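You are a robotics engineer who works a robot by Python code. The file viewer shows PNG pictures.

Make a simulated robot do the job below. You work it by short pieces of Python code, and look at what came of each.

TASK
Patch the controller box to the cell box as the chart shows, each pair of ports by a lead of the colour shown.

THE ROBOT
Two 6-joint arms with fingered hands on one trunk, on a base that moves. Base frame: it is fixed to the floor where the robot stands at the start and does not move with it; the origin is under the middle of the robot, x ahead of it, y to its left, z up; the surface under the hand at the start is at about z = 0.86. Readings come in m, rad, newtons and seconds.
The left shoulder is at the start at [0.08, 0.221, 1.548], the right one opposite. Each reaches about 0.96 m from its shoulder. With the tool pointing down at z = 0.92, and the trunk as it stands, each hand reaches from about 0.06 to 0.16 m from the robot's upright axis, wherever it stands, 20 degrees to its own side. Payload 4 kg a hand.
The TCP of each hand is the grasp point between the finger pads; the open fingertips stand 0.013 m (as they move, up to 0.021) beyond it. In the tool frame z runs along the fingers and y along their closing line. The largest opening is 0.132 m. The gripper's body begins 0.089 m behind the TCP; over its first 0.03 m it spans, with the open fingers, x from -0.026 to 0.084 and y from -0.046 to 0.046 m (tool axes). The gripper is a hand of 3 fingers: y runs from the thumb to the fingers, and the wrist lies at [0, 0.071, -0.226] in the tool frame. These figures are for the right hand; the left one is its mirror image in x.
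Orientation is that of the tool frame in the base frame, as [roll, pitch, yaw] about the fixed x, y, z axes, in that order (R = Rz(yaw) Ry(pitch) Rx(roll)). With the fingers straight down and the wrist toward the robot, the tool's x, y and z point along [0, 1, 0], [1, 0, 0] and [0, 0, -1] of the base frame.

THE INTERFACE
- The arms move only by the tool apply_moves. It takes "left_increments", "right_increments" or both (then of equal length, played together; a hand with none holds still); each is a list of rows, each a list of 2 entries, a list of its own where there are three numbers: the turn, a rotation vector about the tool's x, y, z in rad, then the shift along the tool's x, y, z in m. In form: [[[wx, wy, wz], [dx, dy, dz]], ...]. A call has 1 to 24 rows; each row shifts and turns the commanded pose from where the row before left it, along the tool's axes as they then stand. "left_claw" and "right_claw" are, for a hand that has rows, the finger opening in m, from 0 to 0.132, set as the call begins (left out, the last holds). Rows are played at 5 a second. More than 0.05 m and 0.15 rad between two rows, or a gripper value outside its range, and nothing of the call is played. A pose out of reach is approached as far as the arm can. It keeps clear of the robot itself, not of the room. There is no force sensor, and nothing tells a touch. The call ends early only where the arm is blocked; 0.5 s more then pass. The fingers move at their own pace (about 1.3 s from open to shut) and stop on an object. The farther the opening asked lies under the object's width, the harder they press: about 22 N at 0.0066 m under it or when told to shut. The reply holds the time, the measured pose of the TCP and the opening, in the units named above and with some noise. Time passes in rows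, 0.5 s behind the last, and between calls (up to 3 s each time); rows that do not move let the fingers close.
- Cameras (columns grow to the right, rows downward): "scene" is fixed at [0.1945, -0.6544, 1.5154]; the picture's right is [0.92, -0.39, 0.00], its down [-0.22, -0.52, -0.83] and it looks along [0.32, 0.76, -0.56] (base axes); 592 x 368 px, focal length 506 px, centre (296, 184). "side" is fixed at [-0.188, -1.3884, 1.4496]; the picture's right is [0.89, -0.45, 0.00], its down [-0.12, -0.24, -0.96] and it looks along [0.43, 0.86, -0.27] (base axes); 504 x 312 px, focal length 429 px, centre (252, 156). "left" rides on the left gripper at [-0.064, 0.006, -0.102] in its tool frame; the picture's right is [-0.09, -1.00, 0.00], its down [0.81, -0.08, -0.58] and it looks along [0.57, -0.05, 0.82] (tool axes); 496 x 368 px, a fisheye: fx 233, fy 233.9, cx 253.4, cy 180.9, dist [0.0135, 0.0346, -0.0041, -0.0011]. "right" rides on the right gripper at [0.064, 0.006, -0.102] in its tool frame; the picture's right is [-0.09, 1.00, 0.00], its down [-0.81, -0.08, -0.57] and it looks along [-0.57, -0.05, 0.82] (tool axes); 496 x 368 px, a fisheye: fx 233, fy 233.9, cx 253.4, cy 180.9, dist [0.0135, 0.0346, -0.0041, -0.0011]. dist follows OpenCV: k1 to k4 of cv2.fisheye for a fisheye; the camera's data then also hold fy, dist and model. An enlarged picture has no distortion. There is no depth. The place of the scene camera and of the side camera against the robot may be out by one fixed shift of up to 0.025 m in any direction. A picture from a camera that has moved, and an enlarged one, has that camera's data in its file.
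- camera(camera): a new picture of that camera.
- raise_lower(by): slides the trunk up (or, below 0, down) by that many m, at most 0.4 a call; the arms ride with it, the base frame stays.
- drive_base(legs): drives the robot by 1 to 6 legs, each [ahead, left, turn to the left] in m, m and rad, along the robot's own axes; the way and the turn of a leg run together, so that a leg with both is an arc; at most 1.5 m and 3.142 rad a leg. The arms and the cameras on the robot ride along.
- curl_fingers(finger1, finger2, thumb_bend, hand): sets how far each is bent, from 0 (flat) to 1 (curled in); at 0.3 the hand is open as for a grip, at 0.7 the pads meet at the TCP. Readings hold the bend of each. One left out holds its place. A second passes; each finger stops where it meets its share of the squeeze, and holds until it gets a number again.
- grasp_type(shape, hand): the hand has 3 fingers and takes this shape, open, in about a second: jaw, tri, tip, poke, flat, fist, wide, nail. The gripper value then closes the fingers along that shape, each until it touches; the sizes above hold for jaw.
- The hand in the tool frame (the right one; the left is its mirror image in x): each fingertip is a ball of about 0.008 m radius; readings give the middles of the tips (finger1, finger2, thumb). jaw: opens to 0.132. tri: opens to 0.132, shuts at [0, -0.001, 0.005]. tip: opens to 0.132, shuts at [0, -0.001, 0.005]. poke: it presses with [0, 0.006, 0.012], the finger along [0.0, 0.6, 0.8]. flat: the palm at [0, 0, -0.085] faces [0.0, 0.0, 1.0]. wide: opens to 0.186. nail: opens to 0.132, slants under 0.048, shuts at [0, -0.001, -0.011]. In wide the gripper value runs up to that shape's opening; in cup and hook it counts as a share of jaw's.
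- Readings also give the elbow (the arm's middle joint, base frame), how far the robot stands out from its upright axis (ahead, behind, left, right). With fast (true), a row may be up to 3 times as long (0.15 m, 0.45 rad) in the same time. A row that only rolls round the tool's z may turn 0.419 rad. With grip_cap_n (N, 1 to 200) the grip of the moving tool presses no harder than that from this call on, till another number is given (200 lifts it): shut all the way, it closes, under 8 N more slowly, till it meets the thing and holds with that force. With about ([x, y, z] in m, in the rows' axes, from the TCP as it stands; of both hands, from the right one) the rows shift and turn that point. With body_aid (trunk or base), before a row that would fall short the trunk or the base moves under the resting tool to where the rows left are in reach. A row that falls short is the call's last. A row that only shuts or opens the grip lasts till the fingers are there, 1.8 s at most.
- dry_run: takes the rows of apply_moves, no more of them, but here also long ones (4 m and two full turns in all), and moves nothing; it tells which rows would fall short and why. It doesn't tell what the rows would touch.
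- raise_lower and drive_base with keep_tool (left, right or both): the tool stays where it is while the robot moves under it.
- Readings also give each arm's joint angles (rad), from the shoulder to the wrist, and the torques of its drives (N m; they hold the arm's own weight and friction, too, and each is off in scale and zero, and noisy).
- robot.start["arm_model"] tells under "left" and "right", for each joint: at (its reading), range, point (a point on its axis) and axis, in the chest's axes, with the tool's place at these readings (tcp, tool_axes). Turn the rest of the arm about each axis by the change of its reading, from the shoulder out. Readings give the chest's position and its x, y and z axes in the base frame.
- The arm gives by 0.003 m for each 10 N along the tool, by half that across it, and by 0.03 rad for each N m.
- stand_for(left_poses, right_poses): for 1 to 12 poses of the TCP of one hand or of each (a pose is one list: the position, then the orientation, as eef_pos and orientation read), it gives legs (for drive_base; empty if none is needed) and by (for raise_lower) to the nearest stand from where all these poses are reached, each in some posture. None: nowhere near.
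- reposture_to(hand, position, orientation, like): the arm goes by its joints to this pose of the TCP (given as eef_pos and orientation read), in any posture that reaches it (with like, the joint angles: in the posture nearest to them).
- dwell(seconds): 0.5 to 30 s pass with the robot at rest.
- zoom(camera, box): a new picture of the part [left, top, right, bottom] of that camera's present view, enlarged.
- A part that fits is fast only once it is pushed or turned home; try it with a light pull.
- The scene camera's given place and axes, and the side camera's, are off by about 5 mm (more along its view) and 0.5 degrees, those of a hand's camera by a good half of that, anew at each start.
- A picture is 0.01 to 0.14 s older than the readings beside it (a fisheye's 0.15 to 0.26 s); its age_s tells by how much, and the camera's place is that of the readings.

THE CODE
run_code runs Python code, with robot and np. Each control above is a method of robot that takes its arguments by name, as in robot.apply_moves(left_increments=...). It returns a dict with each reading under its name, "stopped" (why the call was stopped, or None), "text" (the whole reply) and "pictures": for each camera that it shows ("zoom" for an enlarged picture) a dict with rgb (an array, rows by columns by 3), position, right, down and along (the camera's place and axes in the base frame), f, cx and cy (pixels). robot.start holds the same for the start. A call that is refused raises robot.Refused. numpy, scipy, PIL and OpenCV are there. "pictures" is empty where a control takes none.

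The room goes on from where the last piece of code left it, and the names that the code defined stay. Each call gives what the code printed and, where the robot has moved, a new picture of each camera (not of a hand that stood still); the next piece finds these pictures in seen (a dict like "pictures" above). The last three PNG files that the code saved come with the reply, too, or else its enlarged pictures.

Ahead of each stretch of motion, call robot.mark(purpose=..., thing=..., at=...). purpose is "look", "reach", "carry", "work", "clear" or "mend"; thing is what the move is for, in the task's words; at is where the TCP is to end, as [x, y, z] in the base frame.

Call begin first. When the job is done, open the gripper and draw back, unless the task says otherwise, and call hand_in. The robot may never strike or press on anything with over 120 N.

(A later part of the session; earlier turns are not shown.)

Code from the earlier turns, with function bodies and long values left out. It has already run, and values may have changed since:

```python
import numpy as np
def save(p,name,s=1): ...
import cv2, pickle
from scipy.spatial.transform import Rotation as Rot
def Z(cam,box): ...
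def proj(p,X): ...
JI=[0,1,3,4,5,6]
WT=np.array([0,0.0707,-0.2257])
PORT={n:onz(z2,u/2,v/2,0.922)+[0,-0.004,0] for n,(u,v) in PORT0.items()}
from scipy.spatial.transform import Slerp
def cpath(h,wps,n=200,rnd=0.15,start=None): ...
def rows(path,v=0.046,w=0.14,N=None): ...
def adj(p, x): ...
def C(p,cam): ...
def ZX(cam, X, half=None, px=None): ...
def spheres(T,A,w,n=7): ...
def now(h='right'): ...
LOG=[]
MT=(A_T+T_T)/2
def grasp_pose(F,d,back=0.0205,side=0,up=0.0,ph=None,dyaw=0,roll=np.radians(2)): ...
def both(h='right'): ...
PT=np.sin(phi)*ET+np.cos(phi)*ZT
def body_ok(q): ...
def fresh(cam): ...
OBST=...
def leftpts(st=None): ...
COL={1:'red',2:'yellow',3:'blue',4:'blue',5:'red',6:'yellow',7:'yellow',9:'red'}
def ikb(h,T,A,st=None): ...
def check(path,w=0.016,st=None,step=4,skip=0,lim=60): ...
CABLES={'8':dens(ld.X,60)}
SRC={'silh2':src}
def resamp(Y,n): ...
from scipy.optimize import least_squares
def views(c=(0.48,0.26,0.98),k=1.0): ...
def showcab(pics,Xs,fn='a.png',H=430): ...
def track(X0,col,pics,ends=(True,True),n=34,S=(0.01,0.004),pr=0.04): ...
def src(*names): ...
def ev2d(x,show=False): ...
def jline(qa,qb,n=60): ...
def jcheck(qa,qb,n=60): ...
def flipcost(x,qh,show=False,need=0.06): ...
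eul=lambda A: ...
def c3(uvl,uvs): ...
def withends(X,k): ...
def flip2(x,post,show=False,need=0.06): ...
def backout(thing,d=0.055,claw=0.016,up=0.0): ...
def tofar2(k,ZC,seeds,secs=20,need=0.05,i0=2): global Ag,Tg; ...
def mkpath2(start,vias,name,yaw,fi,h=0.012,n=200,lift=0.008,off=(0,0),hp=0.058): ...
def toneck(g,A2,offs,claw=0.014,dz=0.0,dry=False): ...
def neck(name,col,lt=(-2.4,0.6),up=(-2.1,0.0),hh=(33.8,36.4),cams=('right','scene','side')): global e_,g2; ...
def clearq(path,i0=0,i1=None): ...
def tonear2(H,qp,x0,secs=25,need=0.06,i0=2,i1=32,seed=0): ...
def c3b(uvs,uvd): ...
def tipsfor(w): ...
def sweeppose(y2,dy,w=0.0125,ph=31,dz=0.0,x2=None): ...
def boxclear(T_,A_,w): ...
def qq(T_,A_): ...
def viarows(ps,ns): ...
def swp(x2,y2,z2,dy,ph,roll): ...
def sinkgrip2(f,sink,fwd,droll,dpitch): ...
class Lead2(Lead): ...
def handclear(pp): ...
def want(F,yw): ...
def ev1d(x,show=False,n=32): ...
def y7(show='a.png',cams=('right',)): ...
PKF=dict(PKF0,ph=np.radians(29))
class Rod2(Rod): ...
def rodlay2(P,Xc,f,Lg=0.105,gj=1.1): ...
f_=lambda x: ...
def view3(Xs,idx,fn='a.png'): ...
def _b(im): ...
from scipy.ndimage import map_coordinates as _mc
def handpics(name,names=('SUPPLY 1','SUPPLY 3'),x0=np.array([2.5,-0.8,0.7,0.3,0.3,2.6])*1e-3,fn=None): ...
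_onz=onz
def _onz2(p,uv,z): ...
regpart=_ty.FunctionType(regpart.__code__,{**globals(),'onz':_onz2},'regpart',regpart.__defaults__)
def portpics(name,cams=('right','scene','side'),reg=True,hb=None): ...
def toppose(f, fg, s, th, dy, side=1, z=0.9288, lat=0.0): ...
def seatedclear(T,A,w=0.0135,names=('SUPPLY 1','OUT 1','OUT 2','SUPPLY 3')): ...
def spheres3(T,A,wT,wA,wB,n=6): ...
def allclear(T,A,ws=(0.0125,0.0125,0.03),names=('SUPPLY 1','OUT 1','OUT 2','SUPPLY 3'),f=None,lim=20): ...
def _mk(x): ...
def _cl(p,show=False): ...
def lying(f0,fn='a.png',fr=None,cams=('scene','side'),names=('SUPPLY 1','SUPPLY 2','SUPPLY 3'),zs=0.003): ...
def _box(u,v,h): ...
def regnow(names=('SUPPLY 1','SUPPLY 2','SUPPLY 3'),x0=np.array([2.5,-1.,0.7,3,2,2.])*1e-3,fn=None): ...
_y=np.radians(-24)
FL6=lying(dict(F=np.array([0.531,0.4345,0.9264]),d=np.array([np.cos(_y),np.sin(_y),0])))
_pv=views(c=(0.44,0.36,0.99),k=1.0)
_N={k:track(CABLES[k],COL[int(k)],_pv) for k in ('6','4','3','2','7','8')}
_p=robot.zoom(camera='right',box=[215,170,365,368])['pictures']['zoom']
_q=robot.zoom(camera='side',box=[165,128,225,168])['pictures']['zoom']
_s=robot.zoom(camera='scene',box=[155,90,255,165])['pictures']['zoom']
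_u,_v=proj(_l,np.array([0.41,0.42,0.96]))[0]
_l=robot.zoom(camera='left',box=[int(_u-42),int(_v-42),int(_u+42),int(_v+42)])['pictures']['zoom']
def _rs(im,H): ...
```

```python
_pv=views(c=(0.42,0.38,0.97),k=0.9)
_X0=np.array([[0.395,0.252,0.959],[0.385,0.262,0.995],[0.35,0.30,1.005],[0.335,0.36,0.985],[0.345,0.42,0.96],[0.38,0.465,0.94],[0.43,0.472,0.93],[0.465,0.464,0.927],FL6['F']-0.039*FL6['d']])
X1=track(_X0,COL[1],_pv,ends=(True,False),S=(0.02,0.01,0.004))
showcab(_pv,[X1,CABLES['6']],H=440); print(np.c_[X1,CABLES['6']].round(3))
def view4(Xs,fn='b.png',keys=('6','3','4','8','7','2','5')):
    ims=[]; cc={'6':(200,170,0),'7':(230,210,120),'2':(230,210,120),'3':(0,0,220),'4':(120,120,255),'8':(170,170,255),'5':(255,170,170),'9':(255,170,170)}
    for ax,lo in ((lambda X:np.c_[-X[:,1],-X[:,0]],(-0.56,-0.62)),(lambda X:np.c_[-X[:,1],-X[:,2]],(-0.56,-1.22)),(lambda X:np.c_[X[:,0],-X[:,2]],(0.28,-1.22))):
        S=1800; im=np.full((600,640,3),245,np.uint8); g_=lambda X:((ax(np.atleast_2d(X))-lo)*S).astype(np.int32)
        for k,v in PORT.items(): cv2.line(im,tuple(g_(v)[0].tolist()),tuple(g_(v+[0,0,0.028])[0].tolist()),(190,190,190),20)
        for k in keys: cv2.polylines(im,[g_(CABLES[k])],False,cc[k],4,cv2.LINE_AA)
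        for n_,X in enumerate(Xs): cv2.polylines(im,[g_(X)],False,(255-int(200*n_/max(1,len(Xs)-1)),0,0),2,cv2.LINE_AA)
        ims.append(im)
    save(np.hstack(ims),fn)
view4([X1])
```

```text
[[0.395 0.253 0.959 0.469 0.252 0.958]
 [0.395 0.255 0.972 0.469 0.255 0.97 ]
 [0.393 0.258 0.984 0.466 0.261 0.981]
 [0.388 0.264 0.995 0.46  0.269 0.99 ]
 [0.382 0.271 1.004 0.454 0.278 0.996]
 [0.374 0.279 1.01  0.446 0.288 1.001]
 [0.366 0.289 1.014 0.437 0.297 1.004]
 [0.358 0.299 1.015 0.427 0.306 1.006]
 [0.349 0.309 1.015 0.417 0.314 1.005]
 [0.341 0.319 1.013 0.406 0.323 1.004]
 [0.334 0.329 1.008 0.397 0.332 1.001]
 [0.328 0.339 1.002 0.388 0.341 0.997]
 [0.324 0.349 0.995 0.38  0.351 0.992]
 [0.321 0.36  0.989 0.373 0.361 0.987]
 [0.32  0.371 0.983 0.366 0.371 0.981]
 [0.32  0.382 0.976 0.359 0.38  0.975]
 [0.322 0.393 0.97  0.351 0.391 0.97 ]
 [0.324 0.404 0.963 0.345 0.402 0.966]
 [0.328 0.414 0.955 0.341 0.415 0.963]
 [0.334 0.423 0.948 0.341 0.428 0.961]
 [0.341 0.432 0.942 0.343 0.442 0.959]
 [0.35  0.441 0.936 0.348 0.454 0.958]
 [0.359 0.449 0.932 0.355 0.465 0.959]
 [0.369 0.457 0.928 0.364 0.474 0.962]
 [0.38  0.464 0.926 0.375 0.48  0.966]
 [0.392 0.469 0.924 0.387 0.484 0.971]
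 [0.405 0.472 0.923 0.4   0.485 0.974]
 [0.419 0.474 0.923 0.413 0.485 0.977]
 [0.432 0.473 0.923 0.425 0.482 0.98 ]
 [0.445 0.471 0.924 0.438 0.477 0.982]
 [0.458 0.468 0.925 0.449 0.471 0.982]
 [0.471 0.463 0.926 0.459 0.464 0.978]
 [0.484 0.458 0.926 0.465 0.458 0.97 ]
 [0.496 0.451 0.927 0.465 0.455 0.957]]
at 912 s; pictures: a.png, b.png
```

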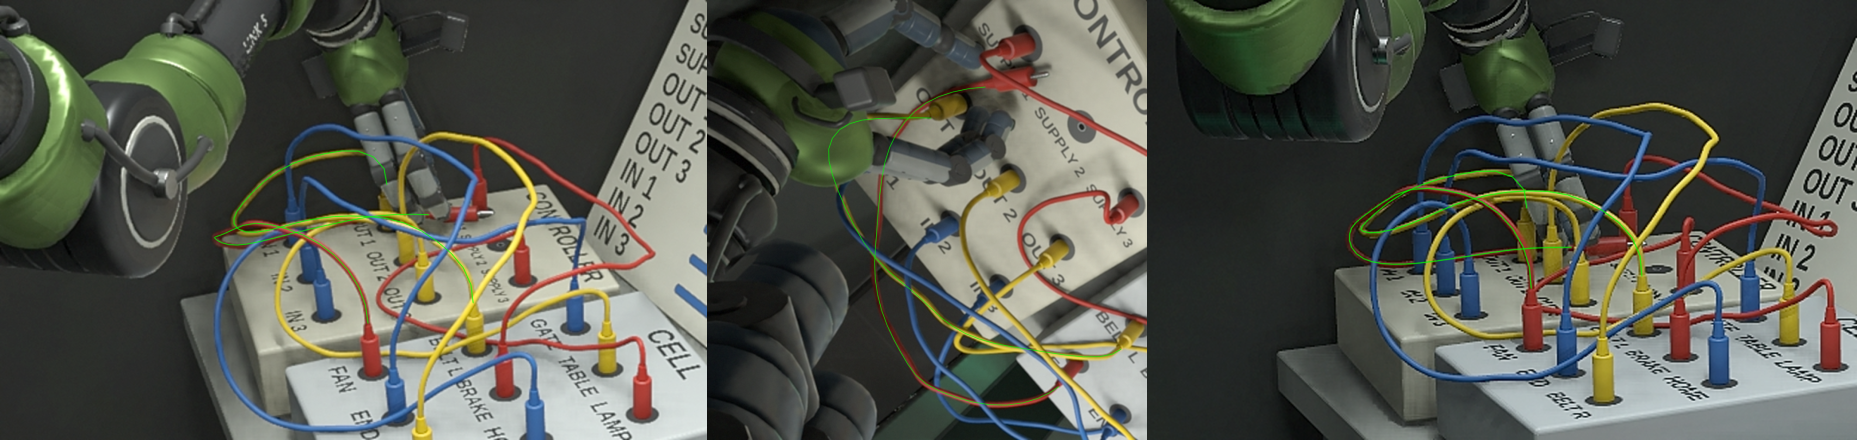

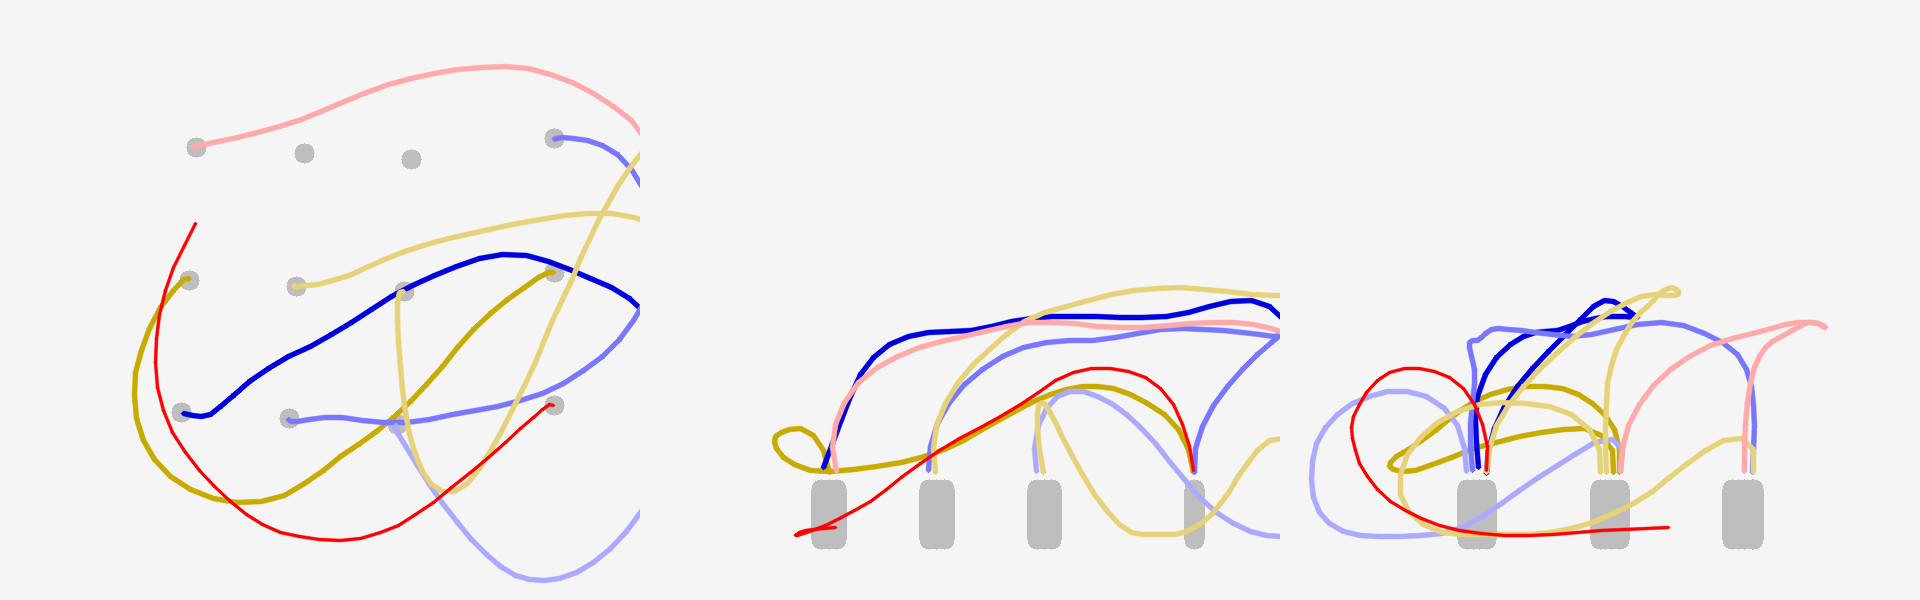

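```python
_T,_A=now(); _c=_T+_A@np.array([0,0,-0.12])
_ps=[C(ZX('scene',_c,px=62),'scene'),C(ZX('side',_c,px=30),'side'),C(ZX('left',_c,px=62),'left')]
_ims=[]
for _p in _ps:
    _k=640/_p['rgb'].shape[1]; _im=_b(cv2.resize(_p['rgb'],None,fx=_k,fy=_k,interpolation=cv2.INTER_CUBIC)).copy()
    _o=_T+np.array([0.1,-3.9,-0.3])*1e-3
    for _x in (-0.08,-0.06,-0.04,-0.02,0,0.02,0.04,0.06,0.08):
        for _z in (-0.08,-0.10,-0.12,-0.14,-0.16,-0.18):
            _uv=(proj(_p,_o+_A@np.array([_x,0,_z]))[0]+0.5)*_k-0.5; cv2.circle(_im,tuple(np.round(_uv).astype(int).tolist()),3 if (_x==0 or _z==-0.12) else 2,(255,255,0) if _x<0 else (0,255,255),-1)
    _ims.append(cv2.copyMakeBorder(_im,0,700-_im.shape[0],0,0,0) if _im.shape[0]<700 else _im[:700])
save(np.hstack(_ims),'a.png')
```

```text
at 912 s; pictures: a.png
```

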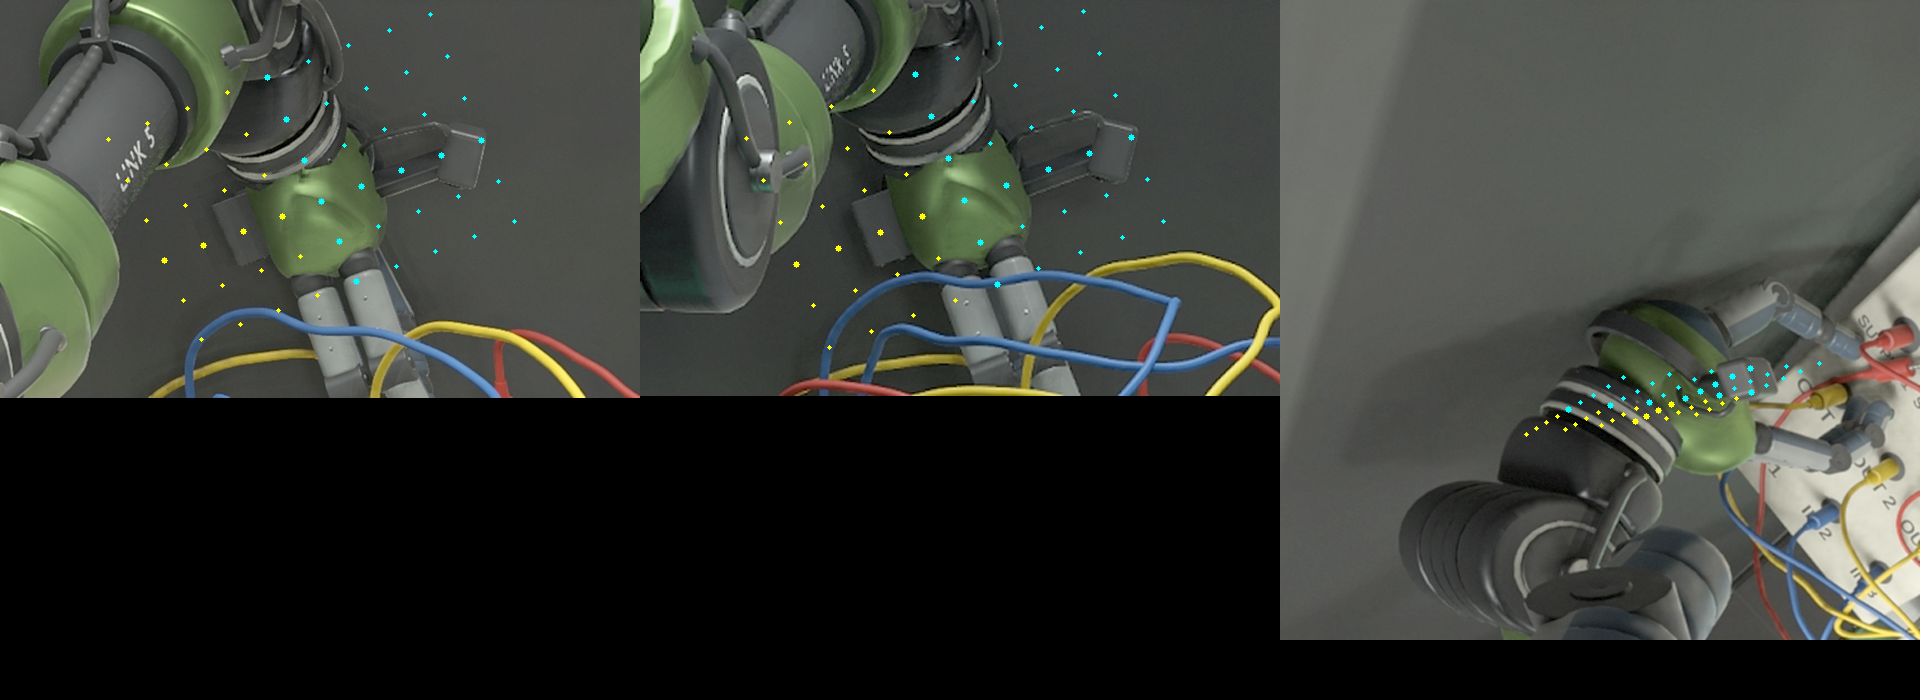

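```python
BLK=np.array([[x,y,z] for x in (-0.052,-0.041,-0.03) for y in np.linspace(-0.013,0.017,5) for z in np.linspace(-0.137,-0.105,5)])
def blockclear(T,A):
    P=T+BLK@A.T; o={'z':round((P[:,2].min()-0.92)*1e3)}
    for nm in ('IN 1','OUT 1'):
        rho=np.linalg.norm(P[:,:2]-PORT[nm][:2],axis=1); h=P[:,2]-PORT[nm][2]
        o[nm]=round(np.min([np.hypot(np.maximum(h-b,0),np.maximum(rho-r,0)) for b,r in((0.028,0.00615),(0.039,0.0033))],axis=0).min()*1e3)
    for k,X in (('c3',CABLES['3']),('c6',CABLES['6']),('red',X1)): o[k]=round(np.linalg.norm(P[:,None]-resamp(X,100)[None],axis=2).min()*1e3-2)
    return o
FL6['F'][2]=0.9264; FL6['d'][2]=0
for _th in (29,32,35,38):
 for _dy in (-6,-3,0):
    _T,_A=toppose(FL6,'A',0.0185,_th,_dy,z=0.929)
    print(_th,_dy,allclear(_T,_A,ws=(0.0135,0.0135,0.0135),lim=25,names=('SUPPLY 1','OUT 1','OUT 2','IN 1')),blockclear(_T,_A))
_Tg,_Ag=grasp_pose(FL6['F'],FL6['d'],**PKF); _T,_A=toppose(FL6,'A',0.0185,29,0); print('std vs toppose',np.degrees(Rot.from_matrix(_A.T@_Ag).as_rotvec()).round(1), np.degrees(np.arcsin(PT[0]*0+(_A@PT)[2])))
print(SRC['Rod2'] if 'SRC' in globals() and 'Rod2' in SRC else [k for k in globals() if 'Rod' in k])
```

```text
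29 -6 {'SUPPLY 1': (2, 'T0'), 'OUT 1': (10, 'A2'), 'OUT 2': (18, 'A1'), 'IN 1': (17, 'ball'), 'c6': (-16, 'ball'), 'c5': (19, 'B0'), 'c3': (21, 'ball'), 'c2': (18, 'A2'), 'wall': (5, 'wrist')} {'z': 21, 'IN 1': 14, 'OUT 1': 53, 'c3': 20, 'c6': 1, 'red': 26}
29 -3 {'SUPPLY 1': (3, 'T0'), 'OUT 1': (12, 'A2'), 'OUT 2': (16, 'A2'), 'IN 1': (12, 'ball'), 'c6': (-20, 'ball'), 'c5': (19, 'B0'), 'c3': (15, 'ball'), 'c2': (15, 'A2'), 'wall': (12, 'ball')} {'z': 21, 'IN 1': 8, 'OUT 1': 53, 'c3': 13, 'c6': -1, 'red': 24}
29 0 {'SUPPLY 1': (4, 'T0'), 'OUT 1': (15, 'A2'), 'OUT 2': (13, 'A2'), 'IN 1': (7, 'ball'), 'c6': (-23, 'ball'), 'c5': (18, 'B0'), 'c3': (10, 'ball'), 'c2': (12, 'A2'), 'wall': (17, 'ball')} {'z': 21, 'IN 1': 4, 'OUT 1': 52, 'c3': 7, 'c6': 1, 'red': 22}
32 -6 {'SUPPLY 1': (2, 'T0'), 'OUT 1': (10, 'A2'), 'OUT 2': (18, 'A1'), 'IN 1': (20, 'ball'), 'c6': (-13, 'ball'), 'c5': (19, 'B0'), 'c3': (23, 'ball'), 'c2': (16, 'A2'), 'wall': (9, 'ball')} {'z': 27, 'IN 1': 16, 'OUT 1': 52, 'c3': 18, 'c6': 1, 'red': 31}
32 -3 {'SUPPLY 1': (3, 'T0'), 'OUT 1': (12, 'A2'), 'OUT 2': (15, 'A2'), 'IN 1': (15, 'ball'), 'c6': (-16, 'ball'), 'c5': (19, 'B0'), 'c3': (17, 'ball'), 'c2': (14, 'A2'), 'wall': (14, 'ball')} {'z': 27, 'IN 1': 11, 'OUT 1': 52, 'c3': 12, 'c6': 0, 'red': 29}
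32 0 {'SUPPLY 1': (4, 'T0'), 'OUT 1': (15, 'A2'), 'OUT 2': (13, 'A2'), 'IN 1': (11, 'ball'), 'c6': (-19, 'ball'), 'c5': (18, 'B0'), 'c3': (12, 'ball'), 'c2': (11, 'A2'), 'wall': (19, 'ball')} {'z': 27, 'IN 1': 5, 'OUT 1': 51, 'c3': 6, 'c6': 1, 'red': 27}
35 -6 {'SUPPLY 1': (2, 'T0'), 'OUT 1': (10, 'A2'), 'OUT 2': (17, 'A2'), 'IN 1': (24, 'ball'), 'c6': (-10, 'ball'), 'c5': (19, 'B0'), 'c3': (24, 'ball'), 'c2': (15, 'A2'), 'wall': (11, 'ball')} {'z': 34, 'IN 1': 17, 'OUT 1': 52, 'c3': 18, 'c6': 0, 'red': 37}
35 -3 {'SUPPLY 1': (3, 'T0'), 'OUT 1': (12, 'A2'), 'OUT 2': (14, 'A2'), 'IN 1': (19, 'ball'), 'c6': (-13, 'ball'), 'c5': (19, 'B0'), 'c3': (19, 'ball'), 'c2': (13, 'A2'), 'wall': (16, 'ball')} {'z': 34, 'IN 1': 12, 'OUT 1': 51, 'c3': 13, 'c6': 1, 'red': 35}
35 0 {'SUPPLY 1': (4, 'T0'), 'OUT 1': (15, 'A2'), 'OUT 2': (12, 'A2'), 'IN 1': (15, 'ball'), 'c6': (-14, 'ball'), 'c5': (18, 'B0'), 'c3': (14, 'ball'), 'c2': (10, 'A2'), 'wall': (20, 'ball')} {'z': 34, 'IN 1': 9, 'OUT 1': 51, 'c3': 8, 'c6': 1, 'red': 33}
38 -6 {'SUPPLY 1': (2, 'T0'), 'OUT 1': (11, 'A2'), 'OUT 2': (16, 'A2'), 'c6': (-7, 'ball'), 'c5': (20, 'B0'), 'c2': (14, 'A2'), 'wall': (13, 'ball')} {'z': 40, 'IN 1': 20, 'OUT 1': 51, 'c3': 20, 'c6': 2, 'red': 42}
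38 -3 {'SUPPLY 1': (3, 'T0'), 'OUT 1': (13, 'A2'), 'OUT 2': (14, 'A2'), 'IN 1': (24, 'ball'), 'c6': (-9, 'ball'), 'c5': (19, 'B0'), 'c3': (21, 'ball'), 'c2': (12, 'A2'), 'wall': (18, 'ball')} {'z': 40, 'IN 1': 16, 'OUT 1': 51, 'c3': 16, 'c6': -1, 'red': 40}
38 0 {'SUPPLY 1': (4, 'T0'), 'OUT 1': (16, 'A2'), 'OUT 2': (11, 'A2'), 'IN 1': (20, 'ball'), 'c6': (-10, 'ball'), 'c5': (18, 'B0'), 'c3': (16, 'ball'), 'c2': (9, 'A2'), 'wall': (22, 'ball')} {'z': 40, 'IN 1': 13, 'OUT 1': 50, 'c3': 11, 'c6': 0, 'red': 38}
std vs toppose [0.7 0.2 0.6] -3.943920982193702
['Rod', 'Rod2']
at 912 s; pictures: none, as the robot has not moved
```

```python
_hr=np.array([0.1,-3.9,-0.3])*1e-3
_Tg,_Ag=toppose(FL6,'A',0.018,30,-2,z=0.929); _T0,_A0=both(); _sl=Slerp([0,1],Rot.from_matrix([_A0,_Ag]))
_m0=_T0+_hr+_A0@MT; _m1=_Tg+_Ag@MT
def _ps(u,w,h): a=_sl(u).as_matrix(); return (_m0+w*(_m1-_m0)+[0,0,h]-a@MT-_hr,a)
p=cpath('right',[_ps(0.12,0.1,0.009),_ps(0.6,0.7,0.018),_ps(1,0.95,0.016),_ps(1,1,0.010)],start=(_T0,_A0),n=60)
for _i in range(0,60,5):
    _t,_a=p[_i]; print(_i,_t.round(3),allclear(_t+_hr,_a,ws=(0.0135,0.0135,0.0135) if _i>7 else (0.02,0.02,0.034),lim=12,names=('SUPPLY 1','OUT 1','OUT 2','IN 1'),f=FL6),blockclear(_t+_hr,_a)['IN 1'])
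print(check(p,w=0.0135,step=3,lim=45)); _rw=rows(p,v=0.012,w=0.09); print(len(_rw),robot.dry_run(right_increments=_rw)['text'][:30])
print(leftpts()[np.argsort(leftpts()[:,2])[:3]])
```

```text
0 [0.497 0.453 0.939] {'A0': (11.5, ''), 'T0': (5.8, '')} 69
5 [0.498 0.453 0.945] {'T0': (7.7, '')} 69
10 [0.5   0.452 0.949] {'A0': (11.8, ''), 'T0': (7.3, '')} 67
15 [0.502 0.452 0.95 ] {'T0': (7.8, '')} 63
20 [0.504 0.451 0.951] {'A0': (11.8, ''), 'T0': (8.6, '')} 59
25 [0.506 0.45  0.953] {'A0': (11.7, ''), 'T0': (9.8, '')} 54
30 [0.508 0.45  0.954] {'SUPPLY 1': (10, 'T0'), 'T0': (11.0, '')} 50
35 [0.51  0.449 0.956] {'SUPPLY 1': (8, 'T0')} 45
40 [0.511 0.449 0.955] {'SUPPLY 1': (7, 'T0'), 'T0': (11.6, '')} 38
45 [0.511 0.449 0.954] {'SUPPLY 1': (6, 'T0'), 'c6': (9, 'ball'), 'T0': (11.1, '')} 31
50 [0.512 0.449 0.954] {'SUPPLY 1': (5, 'T0'), 'c6': (4, 'ball'), 'A0': (11.7, ''), 'T0': (10.7, '')} 24
55 [0.513 0.449 0.953] {'SUPPLY 1': (4, 'T0'), 'c6': (-2, 'ball'), 'A0': (11.3, ''), 'T0': (10.2, '')} 17
margin (0.19, 0, 6) body 0.20 dq 0.03 rows 7 qend [-1.14  0.63  0.92 -0.77 -0.98  2.7 ] {'ctrl': (3, 'T0', 0), 'left': (-30, 'ball', 48), 'cab6': (-7, 'ball', 59), 'cab5': (15, 'B0', 59), 'cab3': (22, 'ball', 59), 'cab2': (19, 'A2', 59)}
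10 every row is in reach
right fi
[[0.7361 0.3079 1.3142]
 [0.7359 0.3111 1.3614]
 [0.449  0.3506 1.3615]]
at 912 s; pictures: scene, side
```

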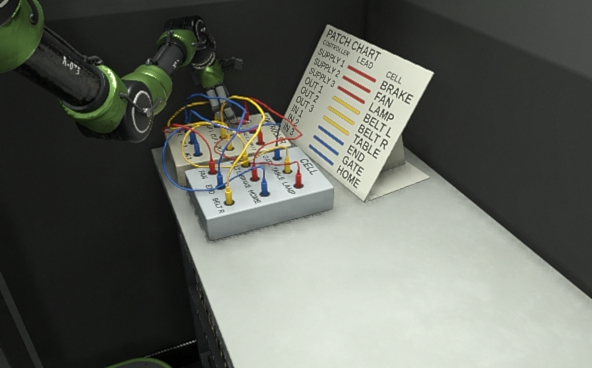

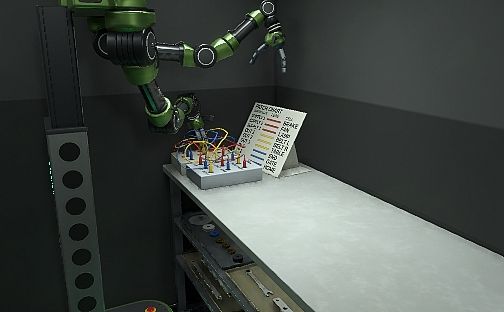

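```python
_ps2=[C(Z('scene',[320,0,400,50]),'scene'),C(Z('side',[245,50,315,105]),'side'),C(ZX('left',np.array([0.45,0.53,0.86]),px=70),'left')]
_ims=[]
for _p in _ps2:
    _im=_p['rgb'].astype(float); _im=np.clip(_im/np.percentile(_im,70)*150,0,255).astype(np.uint8); _im=cv2.GaussianBlur(_im,(0,0),1.2).copy()
    for _y,_c in ((0.52,(255,0,0)),(0.555,(0,255,0)),(0.59,(0,128,255))):
        for _z in np.arange(0.9,1.5,0.02):
            if _p is _ps2[2]: break
            _uv=proj(_p,np.array([0.93,_y,_z]))[0]; cv2.circle(_im,tuple(np.round(_uv).astype(int).tolist()),1,_c,-1)
        if _p is _ps2[2]:
            for _x in np.arange(0.2,0.9,0.02): _uv=proj(_p,np.array([_x,_y,0.86]))[0]; cv2.circle(_im,tuple(np.round(_uv).astype(int).tolist()),1,_c,-1)
    _ims.append(cv2.resize(_im,(int(_im.shape[1]*460/_im.shape[0]),460)))
save(np.hstack(_ims),'a.png'); print([q['rgb'].shape for q in _ps2])
```

```text
[(368, 592, 3), (312, 504, 3), (496, 496, 3)]
at 912 s; pictures: a.png
```

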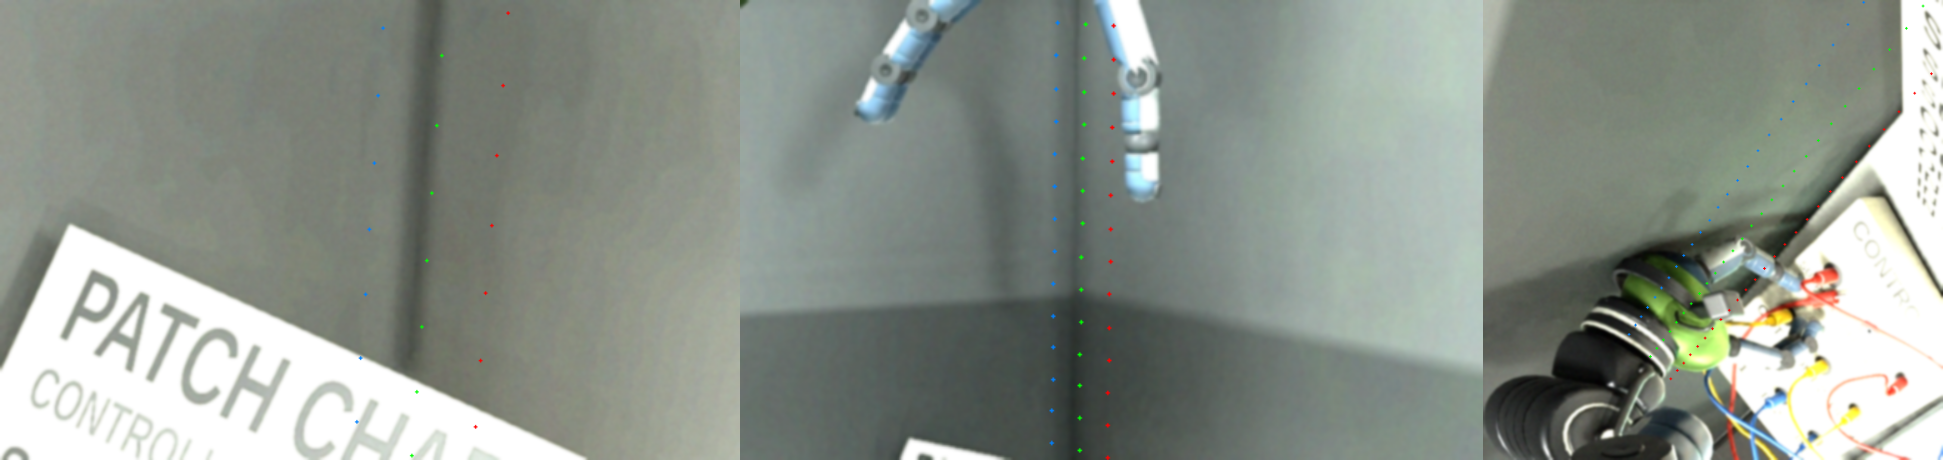

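```python
def edgerays(p,cols,vert,rng):
    G=cv2.GaussianBlur(p['rgb'].astype(float).mean(2),(0,0),2); out=[]
    for c in cols:
        g=np.abs(np.gradient(G[:,c] if vert else G[c])); i=rng[0]+g[rng[0]:rng[1]].argmax(); out.append((c,i) if vert else (i,c))
    return out
_pS=_ps2[1]; _pL=_ps2[2]
_eS=edgerays(_pS,range(10,200,20),True,(170,240)); _eL=edgerays(_pL,range(10,170,20),False,(3,110)); print(_eS,_eL)
def _yz(p,uv):
    X=np.asarray(_onz(p,uv[0],uv[1],1.1)); o=np.array(p['position']); return o,(X-o)/np.linalg.norm(X-o)
_rays=[_yz(_pS,e) for e in _eS]+[_yz(_pL,e) for e in _eL]
def _res(x):
    a=np.array([0.5,x[0],x[1]]); u=np.array([1,x[2],0]); return [np.cross(u,d)@(a-o)/np.linalg.norm(np.cross(u,d)) for o,d in _rays]
_f=least_squares(_res,[0.56,1.15,0],loss='soft_l1',f_scale=0.002); print(_f.x,np.round(_f.fun,4))
```

```text
[(10, np.int64(212)), (30, np.int64(211)), (50, np.int64(210)), (70, np.int64(209)), (90, np.int64(208)), (110, np.int64(207)), (130, np.int64(206)), (150, np.int64(204)), (170, np.int64(203)), (190, np.int64(202))] [(np.int64(26), 10), (np.int64(23), 30), (np.int64(15), 50), (np.int64(8), 70), (np.int64(6), 90), (np.int64(3), 110), (np.int64(3), 130), (np.int64(27), 150)]
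[0.5198 1.1982 0.0685] [-0.001  -0.0008 -0.0005 -0.0002  0.0001  0.0004  0.0007  0.0001  0.0004  0.0007 -0.      0.0003 -0.0006 -0.0013 -0.0008 -0.0005  0.0006  0.0079]
at 912 s; pictures: none, as the robot has not moved
```

```python
_l=robot.camera(camera='left')['pictures']['left']; _r=robot.camera(camera='right')['pictures']['right']
_ims=[]
for _p in (_l,_r):
    _im=cv2.resize(np.clip((_p['rgb']/255.)**0.5*255,0,255).astype(np.uint8),None,fx=2,fy=2,interpolation=cv2.INTER_CUBIC)
    if _p is _l:
      for _y,_c in ((0.52,(255,0,0)),(0.56,(0,255,0))):
        for _x in np.arange(0.0,0.93,0.04):
            _uv=proj(C(_p,'left'),np.array([_x,_y,1.198]))[0]*2+0.5; cv2.circle(_im,tuple(np.round(_uv).astype(int).tolist()),2,_c,-1)
    _ims.append(_im)
save(np.hstack(_ims),'a.png'); print(_l['position'],C(_l,'left')['position'])
```

```text
[0.8027 0.3457 1.4079] [0.7994 0.3479 1.4072]
at 912 s; pictures: a.png
```

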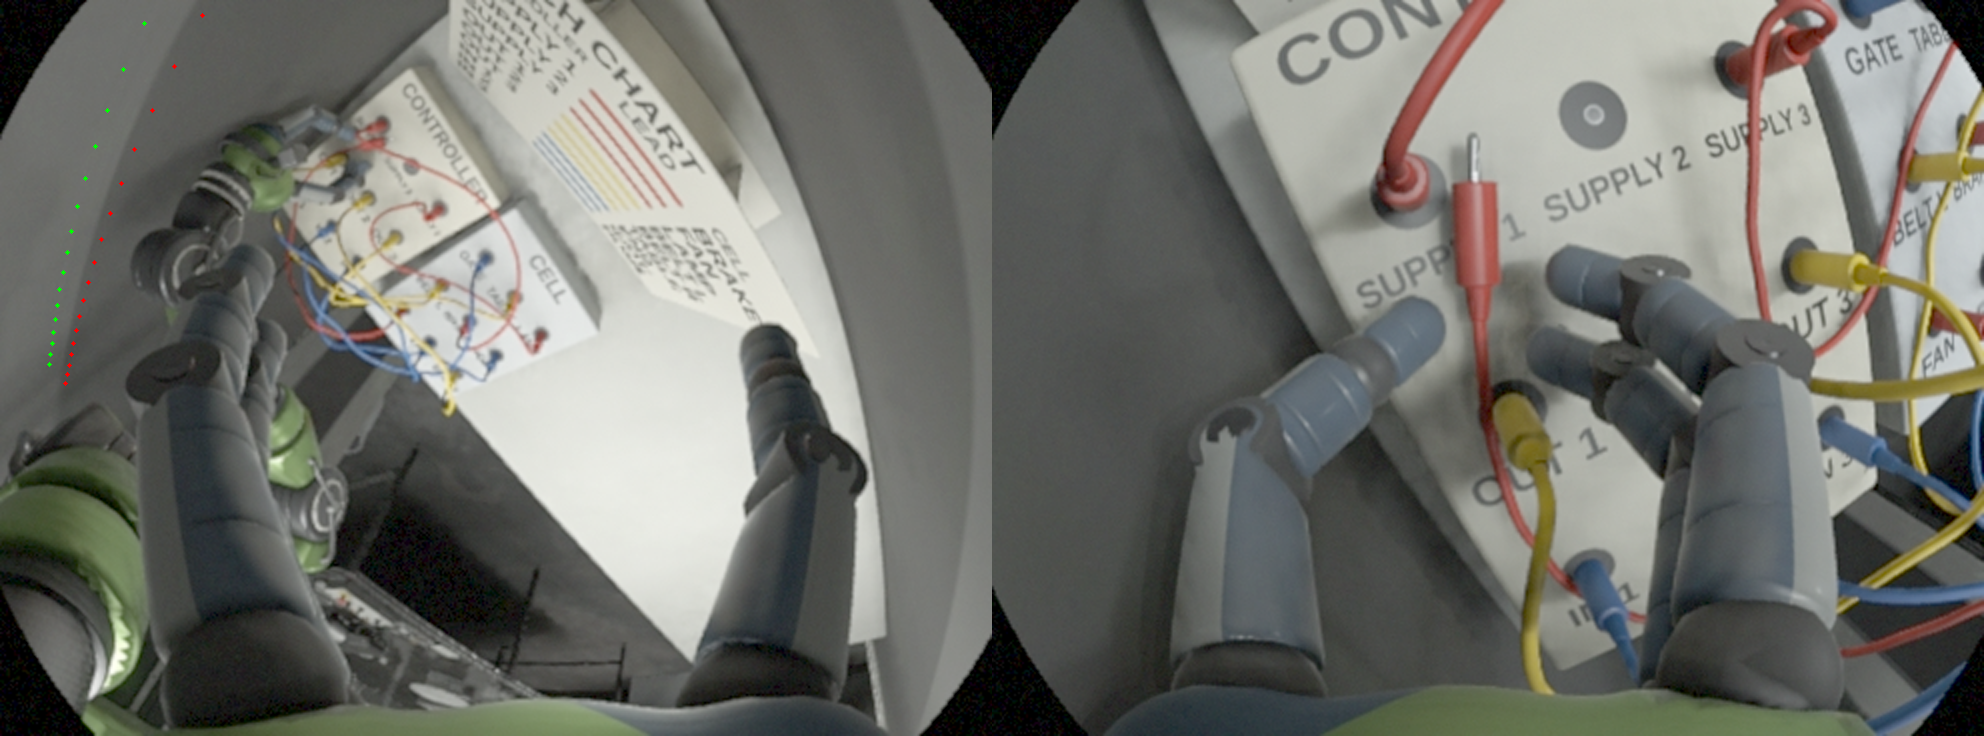

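```python
_lp=fresh('left'); _zs=[]
for _n in ('SUPPLY 2','GATE','LAMP','IN 3'):
    _u,_v=proj(_lp,PORT[_n])[0]; _zs.append(C(Z('left',_box(_u,_v,32)),'left'))
_xl=regpart(_zs,np.zeros(6),list(PORT),sig=[0.002]*3+[0.006]*3,Ws=(0.004,0.002,0.001))
def linerays(p,f3,xs,W=0.03):
    G=cv2.GaussianBlur(p['rgb'].astype(float).mean(2),(0,0),2.5); out=[]
    for x in xs:
        uv=proj(p,f3(x)+np.linspace(-W,W,121)[:,None]*np.array([0,0,1.]))
        if uv.min()<4 or uv[:,0].max()>G.shape[1]-5 or uv[:,1].max()>G.shape[0]-5: continue
        g=np.gradient(_mc(G,uv.T[::-1],order=1)); i=g.argmax()
        if not 8<i<112 or g[i]<2.5*np.abs(g).mean(): continue
        w=np.maximum(g[i-6:i+7]-0.5*g[i],0); X=f3(x)+[0,0,-W+2*W*(np.arange(i-6,i+7)@w/w.sum())/120]; o=np.array(p['position']); out.append((o,(X-o)/np.linalg.norm(X-o),x))
    return out
_fl=lambda x:np.array([x,0.535,1.198]); _fb=lambda y:np.array([0.93,y,1.198])
_RS=[];_RL=[];_RB=[];_RBS=[]
for _b0 in ([0,70,90,126],[90,65,180,121],[185,60,275,116]): _RS+=linerays(C(Z('side',_b0),'side'),_fl,np.arange(-0.4,0.92,0.02))
for _b0 in ([280,60,370,116],[370,70,460,126],[414,80,504,136]): _RBS+=linerays(C(Z('side',_b0),'side'),_fb,np.arange(-0.8,0.52,0.02))
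for _x in (0.85,0.7,0.5,0.25):
    _u,_v=proj(_lp,_fl(_x))[0]; _RL+=linerays(adj(C(Z('left',_box(_u,_v,32)),'left'),_xl),_fl,np.arange(0,0.92,0.02),W=0.05)
for _y in (0.3,0.15,0.0):
    _u,_v=proj(_lp,_fb(_y))[0]; _RB+=linerays(adj(C(Z('left',_box(_u,_v,32)),'left'),_xl),_fb,np.arange(-0.4,0.52,0.02),W=0.06)
print(len(_RS),len(_RL),len(_RBS),len(_RB))
def _dist(a,u,R): return [np.cross(u,d)@(a-o)/np.linalg.norm(np.cross(u,d)) for o,d,_ in R]
def _res(x): return np.r_[_dist(np.array([0.42,x[0],x[1]]),np.array([1,x[2],0]),_RS+_RL),_dist(np.array([x[3],0.3,x[1]]),np.array([-x[2],1,0]),_RBS+_RB)]
_f=least_squares(_res,[0.54,1.2,0,0.93],loss='soft_l1',f_scale=0.002); print(_f.x)
print([(round(r[2],2),round(e*1e3,1)) for r,e in zip(_RS+_RL+_RBS+_RB,_f.fun)][::3])
```

```text
pts {'GATE': 18, 'TABLE': 57, 'LAMP': 47, 'BELT L': 24, 'BRAKE': 21, 'HOME': 46, 'FAN': 15, 'END': 0, 'BELT R': 0, 'SUPPLY 1': 40, 'SUPPLY 2': 42, 'SUPPLY 3': 38, 'OUT 1': 15, 'OUT 2': 58, 'OUT 3': 38, 'IN 1': 0, 'IN 2': 38, 'IN 3': 34} x [ 1.6  2.4  0.8  1.1 -0.  -2.5] inl 515 531
53 34 59 0
[0.5265 1.1998 0.0006 0.9207]
[(np.float64(-0.3), np.float64(-0.3)), (np.float64(-0.24), np.float64(-0.4)), (np.float64(-0.18), np.float64(-0.4)), (np.float64(-0.1), np.float64(24.8)), (np.float64(-0.02), np.float64(-0.4)), (np.float64(0.04), np.float64(-0.1)), (np.float64(0.1), np.float64(-0.2)), (np.float64(0.16), np.float64(-0.1)), (np.float64(0.28), np.float64(21.6)), (np.float64(0.38), np.float64(-0.1)), (np.float64(0.46), np.float64(11.1)), (np.float64(0.52), np.float64(-0.2)), (np.float64(0.58), np.float64(-0.1)), (np.float64(0.64), np.float64(-0.1)), (np.float64(0.7), np.float64(-0.1)), (np.float64(0.76), np.float64(-0.1)), (np.float64(0.82), np.float64(0.1)), (np.float64(0.88), np.float64(-0.1)), (np.float64(0.4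), np.float64(0.2)), (np.float64(0.46), np.float64(0.3)), (np.float64(0.52), np.float64(0.2)), (np.float64(0.58), np.float64(0.3)), (np.float64(0.04), np.float64(-0.5)), (np.float64(0.1), np.float64(0.1)), (np.float64(0.16), np.float64(-0.1)), (np.float64(0.22), np.float64(-0.0)), (np.float64(0.28), np.float64(-0.0)), (np.float64(0.34), np.float64(0.2)), (np.float64(0.4), np.float64(0.1)), (np.float64(-0.14), np.float64(-0.3)), (np.float64(-0.08), np.float64(-0.6)), (np.float64(-0.02), np.float64(0.1)), (np.float64(0.04), np.float64(0.1)), (np.float64(0.1), np.float64(-0.6)), (np.float64(0.16), np.float64(0.9)), (np.float64(0.22), np.float64(0.5)), (np.float64(0.28), np.float64(-0.7)), (np.float64(0.34), np.float64(-0.7)), (np.float64(0.4), np.float64(-0.6)), (np.float64(0.46), np.float64(-0.6)), (np.float64(-0.44), np.float64(0.8)), (np.float64(-0.38), np.float64(-1.0)), (np.float64(-0.32), np.float64(0.4)), (np.float64(-0.26), np.float64(0.8)), (np.float64(-0.2), np.float64(0.7)), (np.float64(-0.58), np.float64(-0.7)), (np.float64(-0.52), np.float64(1.1)), (np.float64(-0.46), np.float64(0.7)), (np.float64(-0.4), np.float64(-0.3))]
at 912 s; pictures: 4141_zoom.png, 4142_zoom.png, 4143_zoom.png
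```

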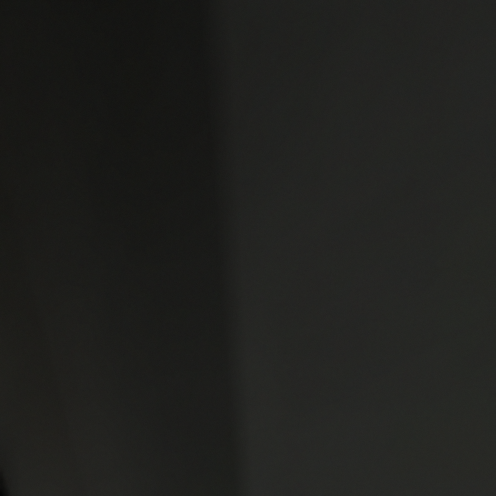

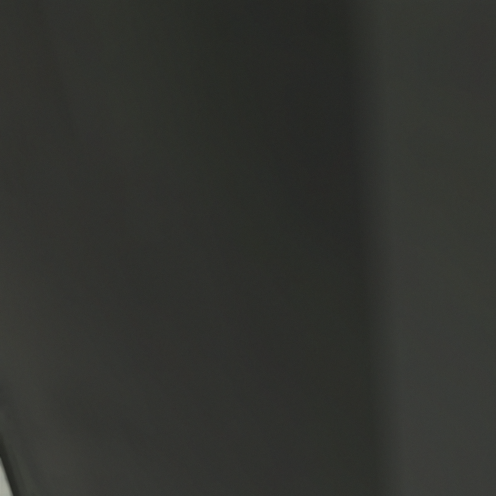

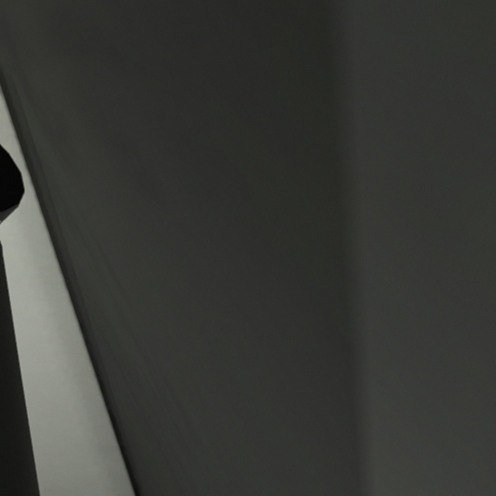

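```python
YW=0.5265
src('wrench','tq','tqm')
_T,_A=FL6['hand']; _P,_R,_N=spheres(_T,_A,0.02,6)
print({n:round(float((YW-_P[:,1]-_R)[_N==n].min())*1e3) for n in dict.fromkeys(_N)}); print(_T,_A.round(2))
_k=[k for k in LOG[-1] if 'torq' in k and 'right' in k][0]
for _r in LOG[-9:]: print(_r['time'],np.round(_r['right_eef_pos'],4),np.round(_r[_k],2),np.round(_r['right_joint angles'],3))
_c=_T+_A@np.array([0,-0.03,-0.11]); _u,_v=proj(_lp,_c)[0]; _p=adj(C(Z('left',_box(_u,_v,28)),'left'),_xl)
_im=np.clip((cv2.resize(_p['rgb'],None,fx=2,fy=2,interpolation=cv2.INTER_CUBIC)/255.)**0.45*255,0,255).astype(np.uint8)
_bc=_T+_A@np.array([0,0,-0.125]); _vd=_bc-_p['position']; _vd/=np.linalg.norm(_vd); _e1=np.cross(_vd,[0,0,1]); _e1/=np.linalg.norm(_e1); _e2=np.cross(_vd,_e1)
for _a in np.linspace(0,6.28,60): cv2.circle(_im,tuple(np.round(proj(_p,_bc+0.043*(np.cos(_a)*_e1+np.sin(_a)*_e2))[0]*2).astype(int).tolist()),2,(0,255,255),-1)
cv2.circle(_im,tuple(np.round(proj(_p,_bc+[0,0.043,0])[0]*2).astype(int).tolist()),4,(255,0,0),-1)
save(_im,'a.png')
```

```text
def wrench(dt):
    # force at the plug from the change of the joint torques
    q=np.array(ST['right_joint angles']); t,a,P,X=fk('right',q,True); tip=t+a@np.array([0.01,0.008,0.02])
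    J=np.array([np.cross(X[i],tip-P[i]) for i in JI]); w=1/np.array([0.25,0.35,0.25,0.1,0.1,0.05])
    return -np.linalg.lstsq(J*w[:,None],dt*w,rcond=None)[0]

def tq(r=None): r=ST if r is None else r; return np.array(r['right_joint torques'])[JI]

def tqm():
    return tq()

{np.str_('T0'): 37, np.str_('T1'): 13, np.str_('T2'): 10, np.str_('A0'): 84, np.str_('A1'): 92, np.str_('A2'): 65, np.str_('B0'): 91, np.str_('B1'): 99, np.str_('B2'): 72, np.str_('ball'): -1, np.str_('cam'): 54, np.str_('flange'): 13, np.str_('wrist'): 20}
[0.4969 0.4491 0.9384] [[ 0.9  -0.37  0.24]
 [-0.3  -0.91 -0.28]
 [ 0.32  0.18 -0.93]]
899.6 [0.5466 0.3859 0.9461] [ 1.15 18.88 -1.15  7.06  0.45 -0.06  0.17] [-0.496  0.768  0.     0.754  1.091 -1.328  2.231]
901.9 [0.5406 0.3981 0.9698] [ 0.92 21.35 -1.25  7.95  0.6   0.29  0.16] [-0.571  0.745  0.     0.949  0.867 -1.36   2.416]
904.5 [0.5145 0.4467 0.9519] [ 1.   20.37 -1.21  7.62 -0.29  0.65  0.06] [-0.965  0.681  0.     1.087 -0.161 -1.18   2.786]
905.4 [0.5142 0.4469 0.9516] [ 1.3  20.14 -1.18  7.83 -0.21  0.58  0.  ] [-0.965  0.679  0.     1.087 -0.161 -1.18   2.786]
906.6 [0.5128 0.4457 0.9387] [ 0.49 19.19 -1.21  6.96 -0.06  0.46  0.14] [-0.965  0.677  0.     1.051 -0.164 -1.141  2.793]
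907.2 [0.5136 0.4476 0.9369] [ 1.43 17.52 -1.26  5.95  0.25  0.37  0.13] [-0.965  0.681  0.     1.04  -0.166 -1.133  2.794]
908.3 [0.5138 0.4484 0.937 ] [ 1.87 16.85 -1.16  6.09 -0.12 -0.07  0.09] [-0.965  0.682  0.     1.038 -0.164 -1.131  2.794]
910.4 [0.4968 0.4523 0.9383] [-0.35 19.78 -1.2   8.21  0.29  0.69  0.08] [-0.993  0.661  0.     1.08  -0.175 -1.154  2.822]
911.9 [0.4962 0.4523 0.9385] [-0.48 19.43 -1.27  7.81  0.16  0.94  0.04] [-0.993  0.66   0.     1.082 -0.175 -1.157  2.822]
at 912 s; pictures: a.png
```

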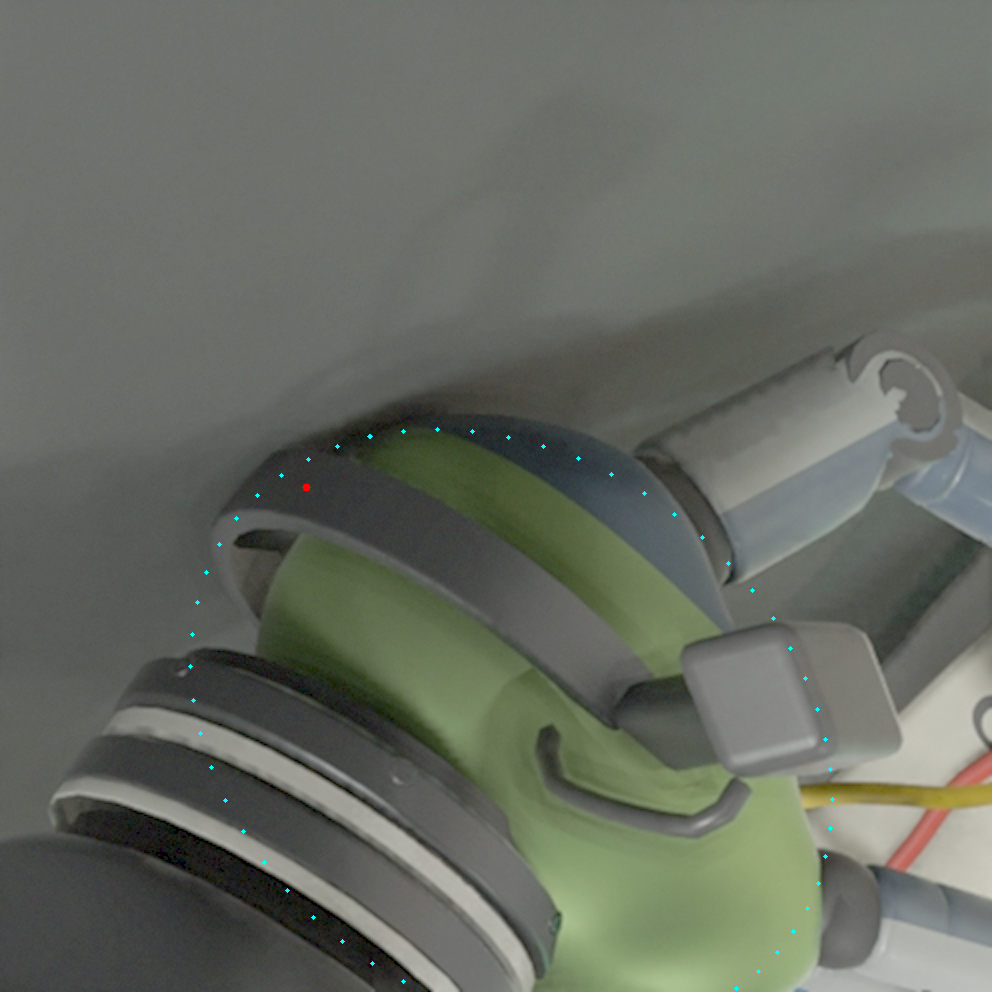

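```python
OBST['left']=([-2,YW,0],[2,2,3])
_ac=allclear
def allclear2(T,A,**k):
    o=_ac(T,A,**k); o.pop('wall',None); P,R,N=spheres(T,A,0.0135,6); c=YW-P[:,1]-R; o['wall']=(round(float(c.min())*1e3),str(N[c.argmin()])); return o
for _th in (45,50,55):
 for _dy in (0,4,8):
    _T,_A=toppose(FL6,'A',0.017,_th,_dy,z=0.9305)
    print(_th,_dy,allclear2(_T,_A,ws=(0.0135,0.0135,0.0135),lim=14,names=('SUPPLY 1','OUT 1','OUT 2','IN 1'),f=FL6),{k:v for k,v in blockclear(_T,_A).items() if v<15})
```

```text
45 0 {'SUPPLY 1': (2, 'T0'), 'OUT 2': (11, 'A2'), 'c6': (1, 'ball'), 'c2': (10, 'A2'), 'A0': (2.8, ''), 'B0': (6.8, ''), 'T0': (2.2, ''), 'wall': (-1, 'ball')} {'c6': 1}
45 4 {'SUPPLY 1': (4, 'T0'), 'OUT 2': (10, 'A2'), 'c6': (0, 'ball'), 'c2': (8, 'A2'), 'A0': (2.8, ''), 'B0': (6.5, ''), 'T0': (2.2, ''), 'wall': (5, 'ball')} {'c3': 11, 'c6': 3}
45 8 {'SUPPLY 1': (5, 'T0'), 'OUT 2': (9, 'A2'), 'c6': (0, 'ball'), 'c3': (9, 'ball'), 'c2': (8, 'A2'), 'A0': (2.6, ''), 'B0': (6.2, ''), 'T0': (2.0, ''), 'wall': (10, 'ball')} {'c3': 4, 'c6': 8}
50 0 {'SUPPLY 1': (2, 'T0'), 'OUT 2': (13, 'A2'), 'c6': (8, 'ball'), 'c2': (11, 'A2'), 'A0': (2.8, ''), 'B0': (5.5, ''), 'T0': (2.3, ''), 'wall': (3, 'ball')} {'c6': 4}
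50 4 {'SUPPLY 1': (4, 'T0'), 'OUT 2': (12, 'A2'), 'c6': (7, 'ball'), 'c2': (10, 'A2'), 'A0': (2.8, ''), 'B0': (5.1, ''), 'T0': (2.2, ''), 'wall': (8, 'ball')} {'c6': 7}
50 8 {'SUPPLY 1': (5, 'T0'), 'OUT 2': (12, 'A2'), 'c6': (7, 'ball'), 'c2': (10, 'A2'), 'A0': (2.6, ''), 'B0': (4.8, ''), 'T0': (2.0, ''), 'wall': (13, 'ball')} {'c3': 8, 'c6': 13}
55 0 {'SUPPLY 1': (2, 'T0'), 'c2': (12, 'A2'), 'A0': (2.8, ''), 'B0': (4.1, ''), 'T0': (2.3, ''), 'wall': (7, 'ball')} {'c6': 13}
55 4 {'SUPPLY 1': (4, 'T0'), 'c2': (13, 'A2'), 'A0': (2.7, ''), 'B0': (3.7, ''), 'T0': (2.2, ''), 'wall': (11, 'ball')} {'c6': 14}
55 8 {'SUPPLY 1': (5, 'T0'), 'c2': (13, 'A2'), 'A0': (2.6, ''), 'B0': (3.4, ''), 'T0': (2.0, ''), 'wall': (15, 'ball')} {'c3': 12}
at 912 s; pictures: none, as the robot has not moved
```

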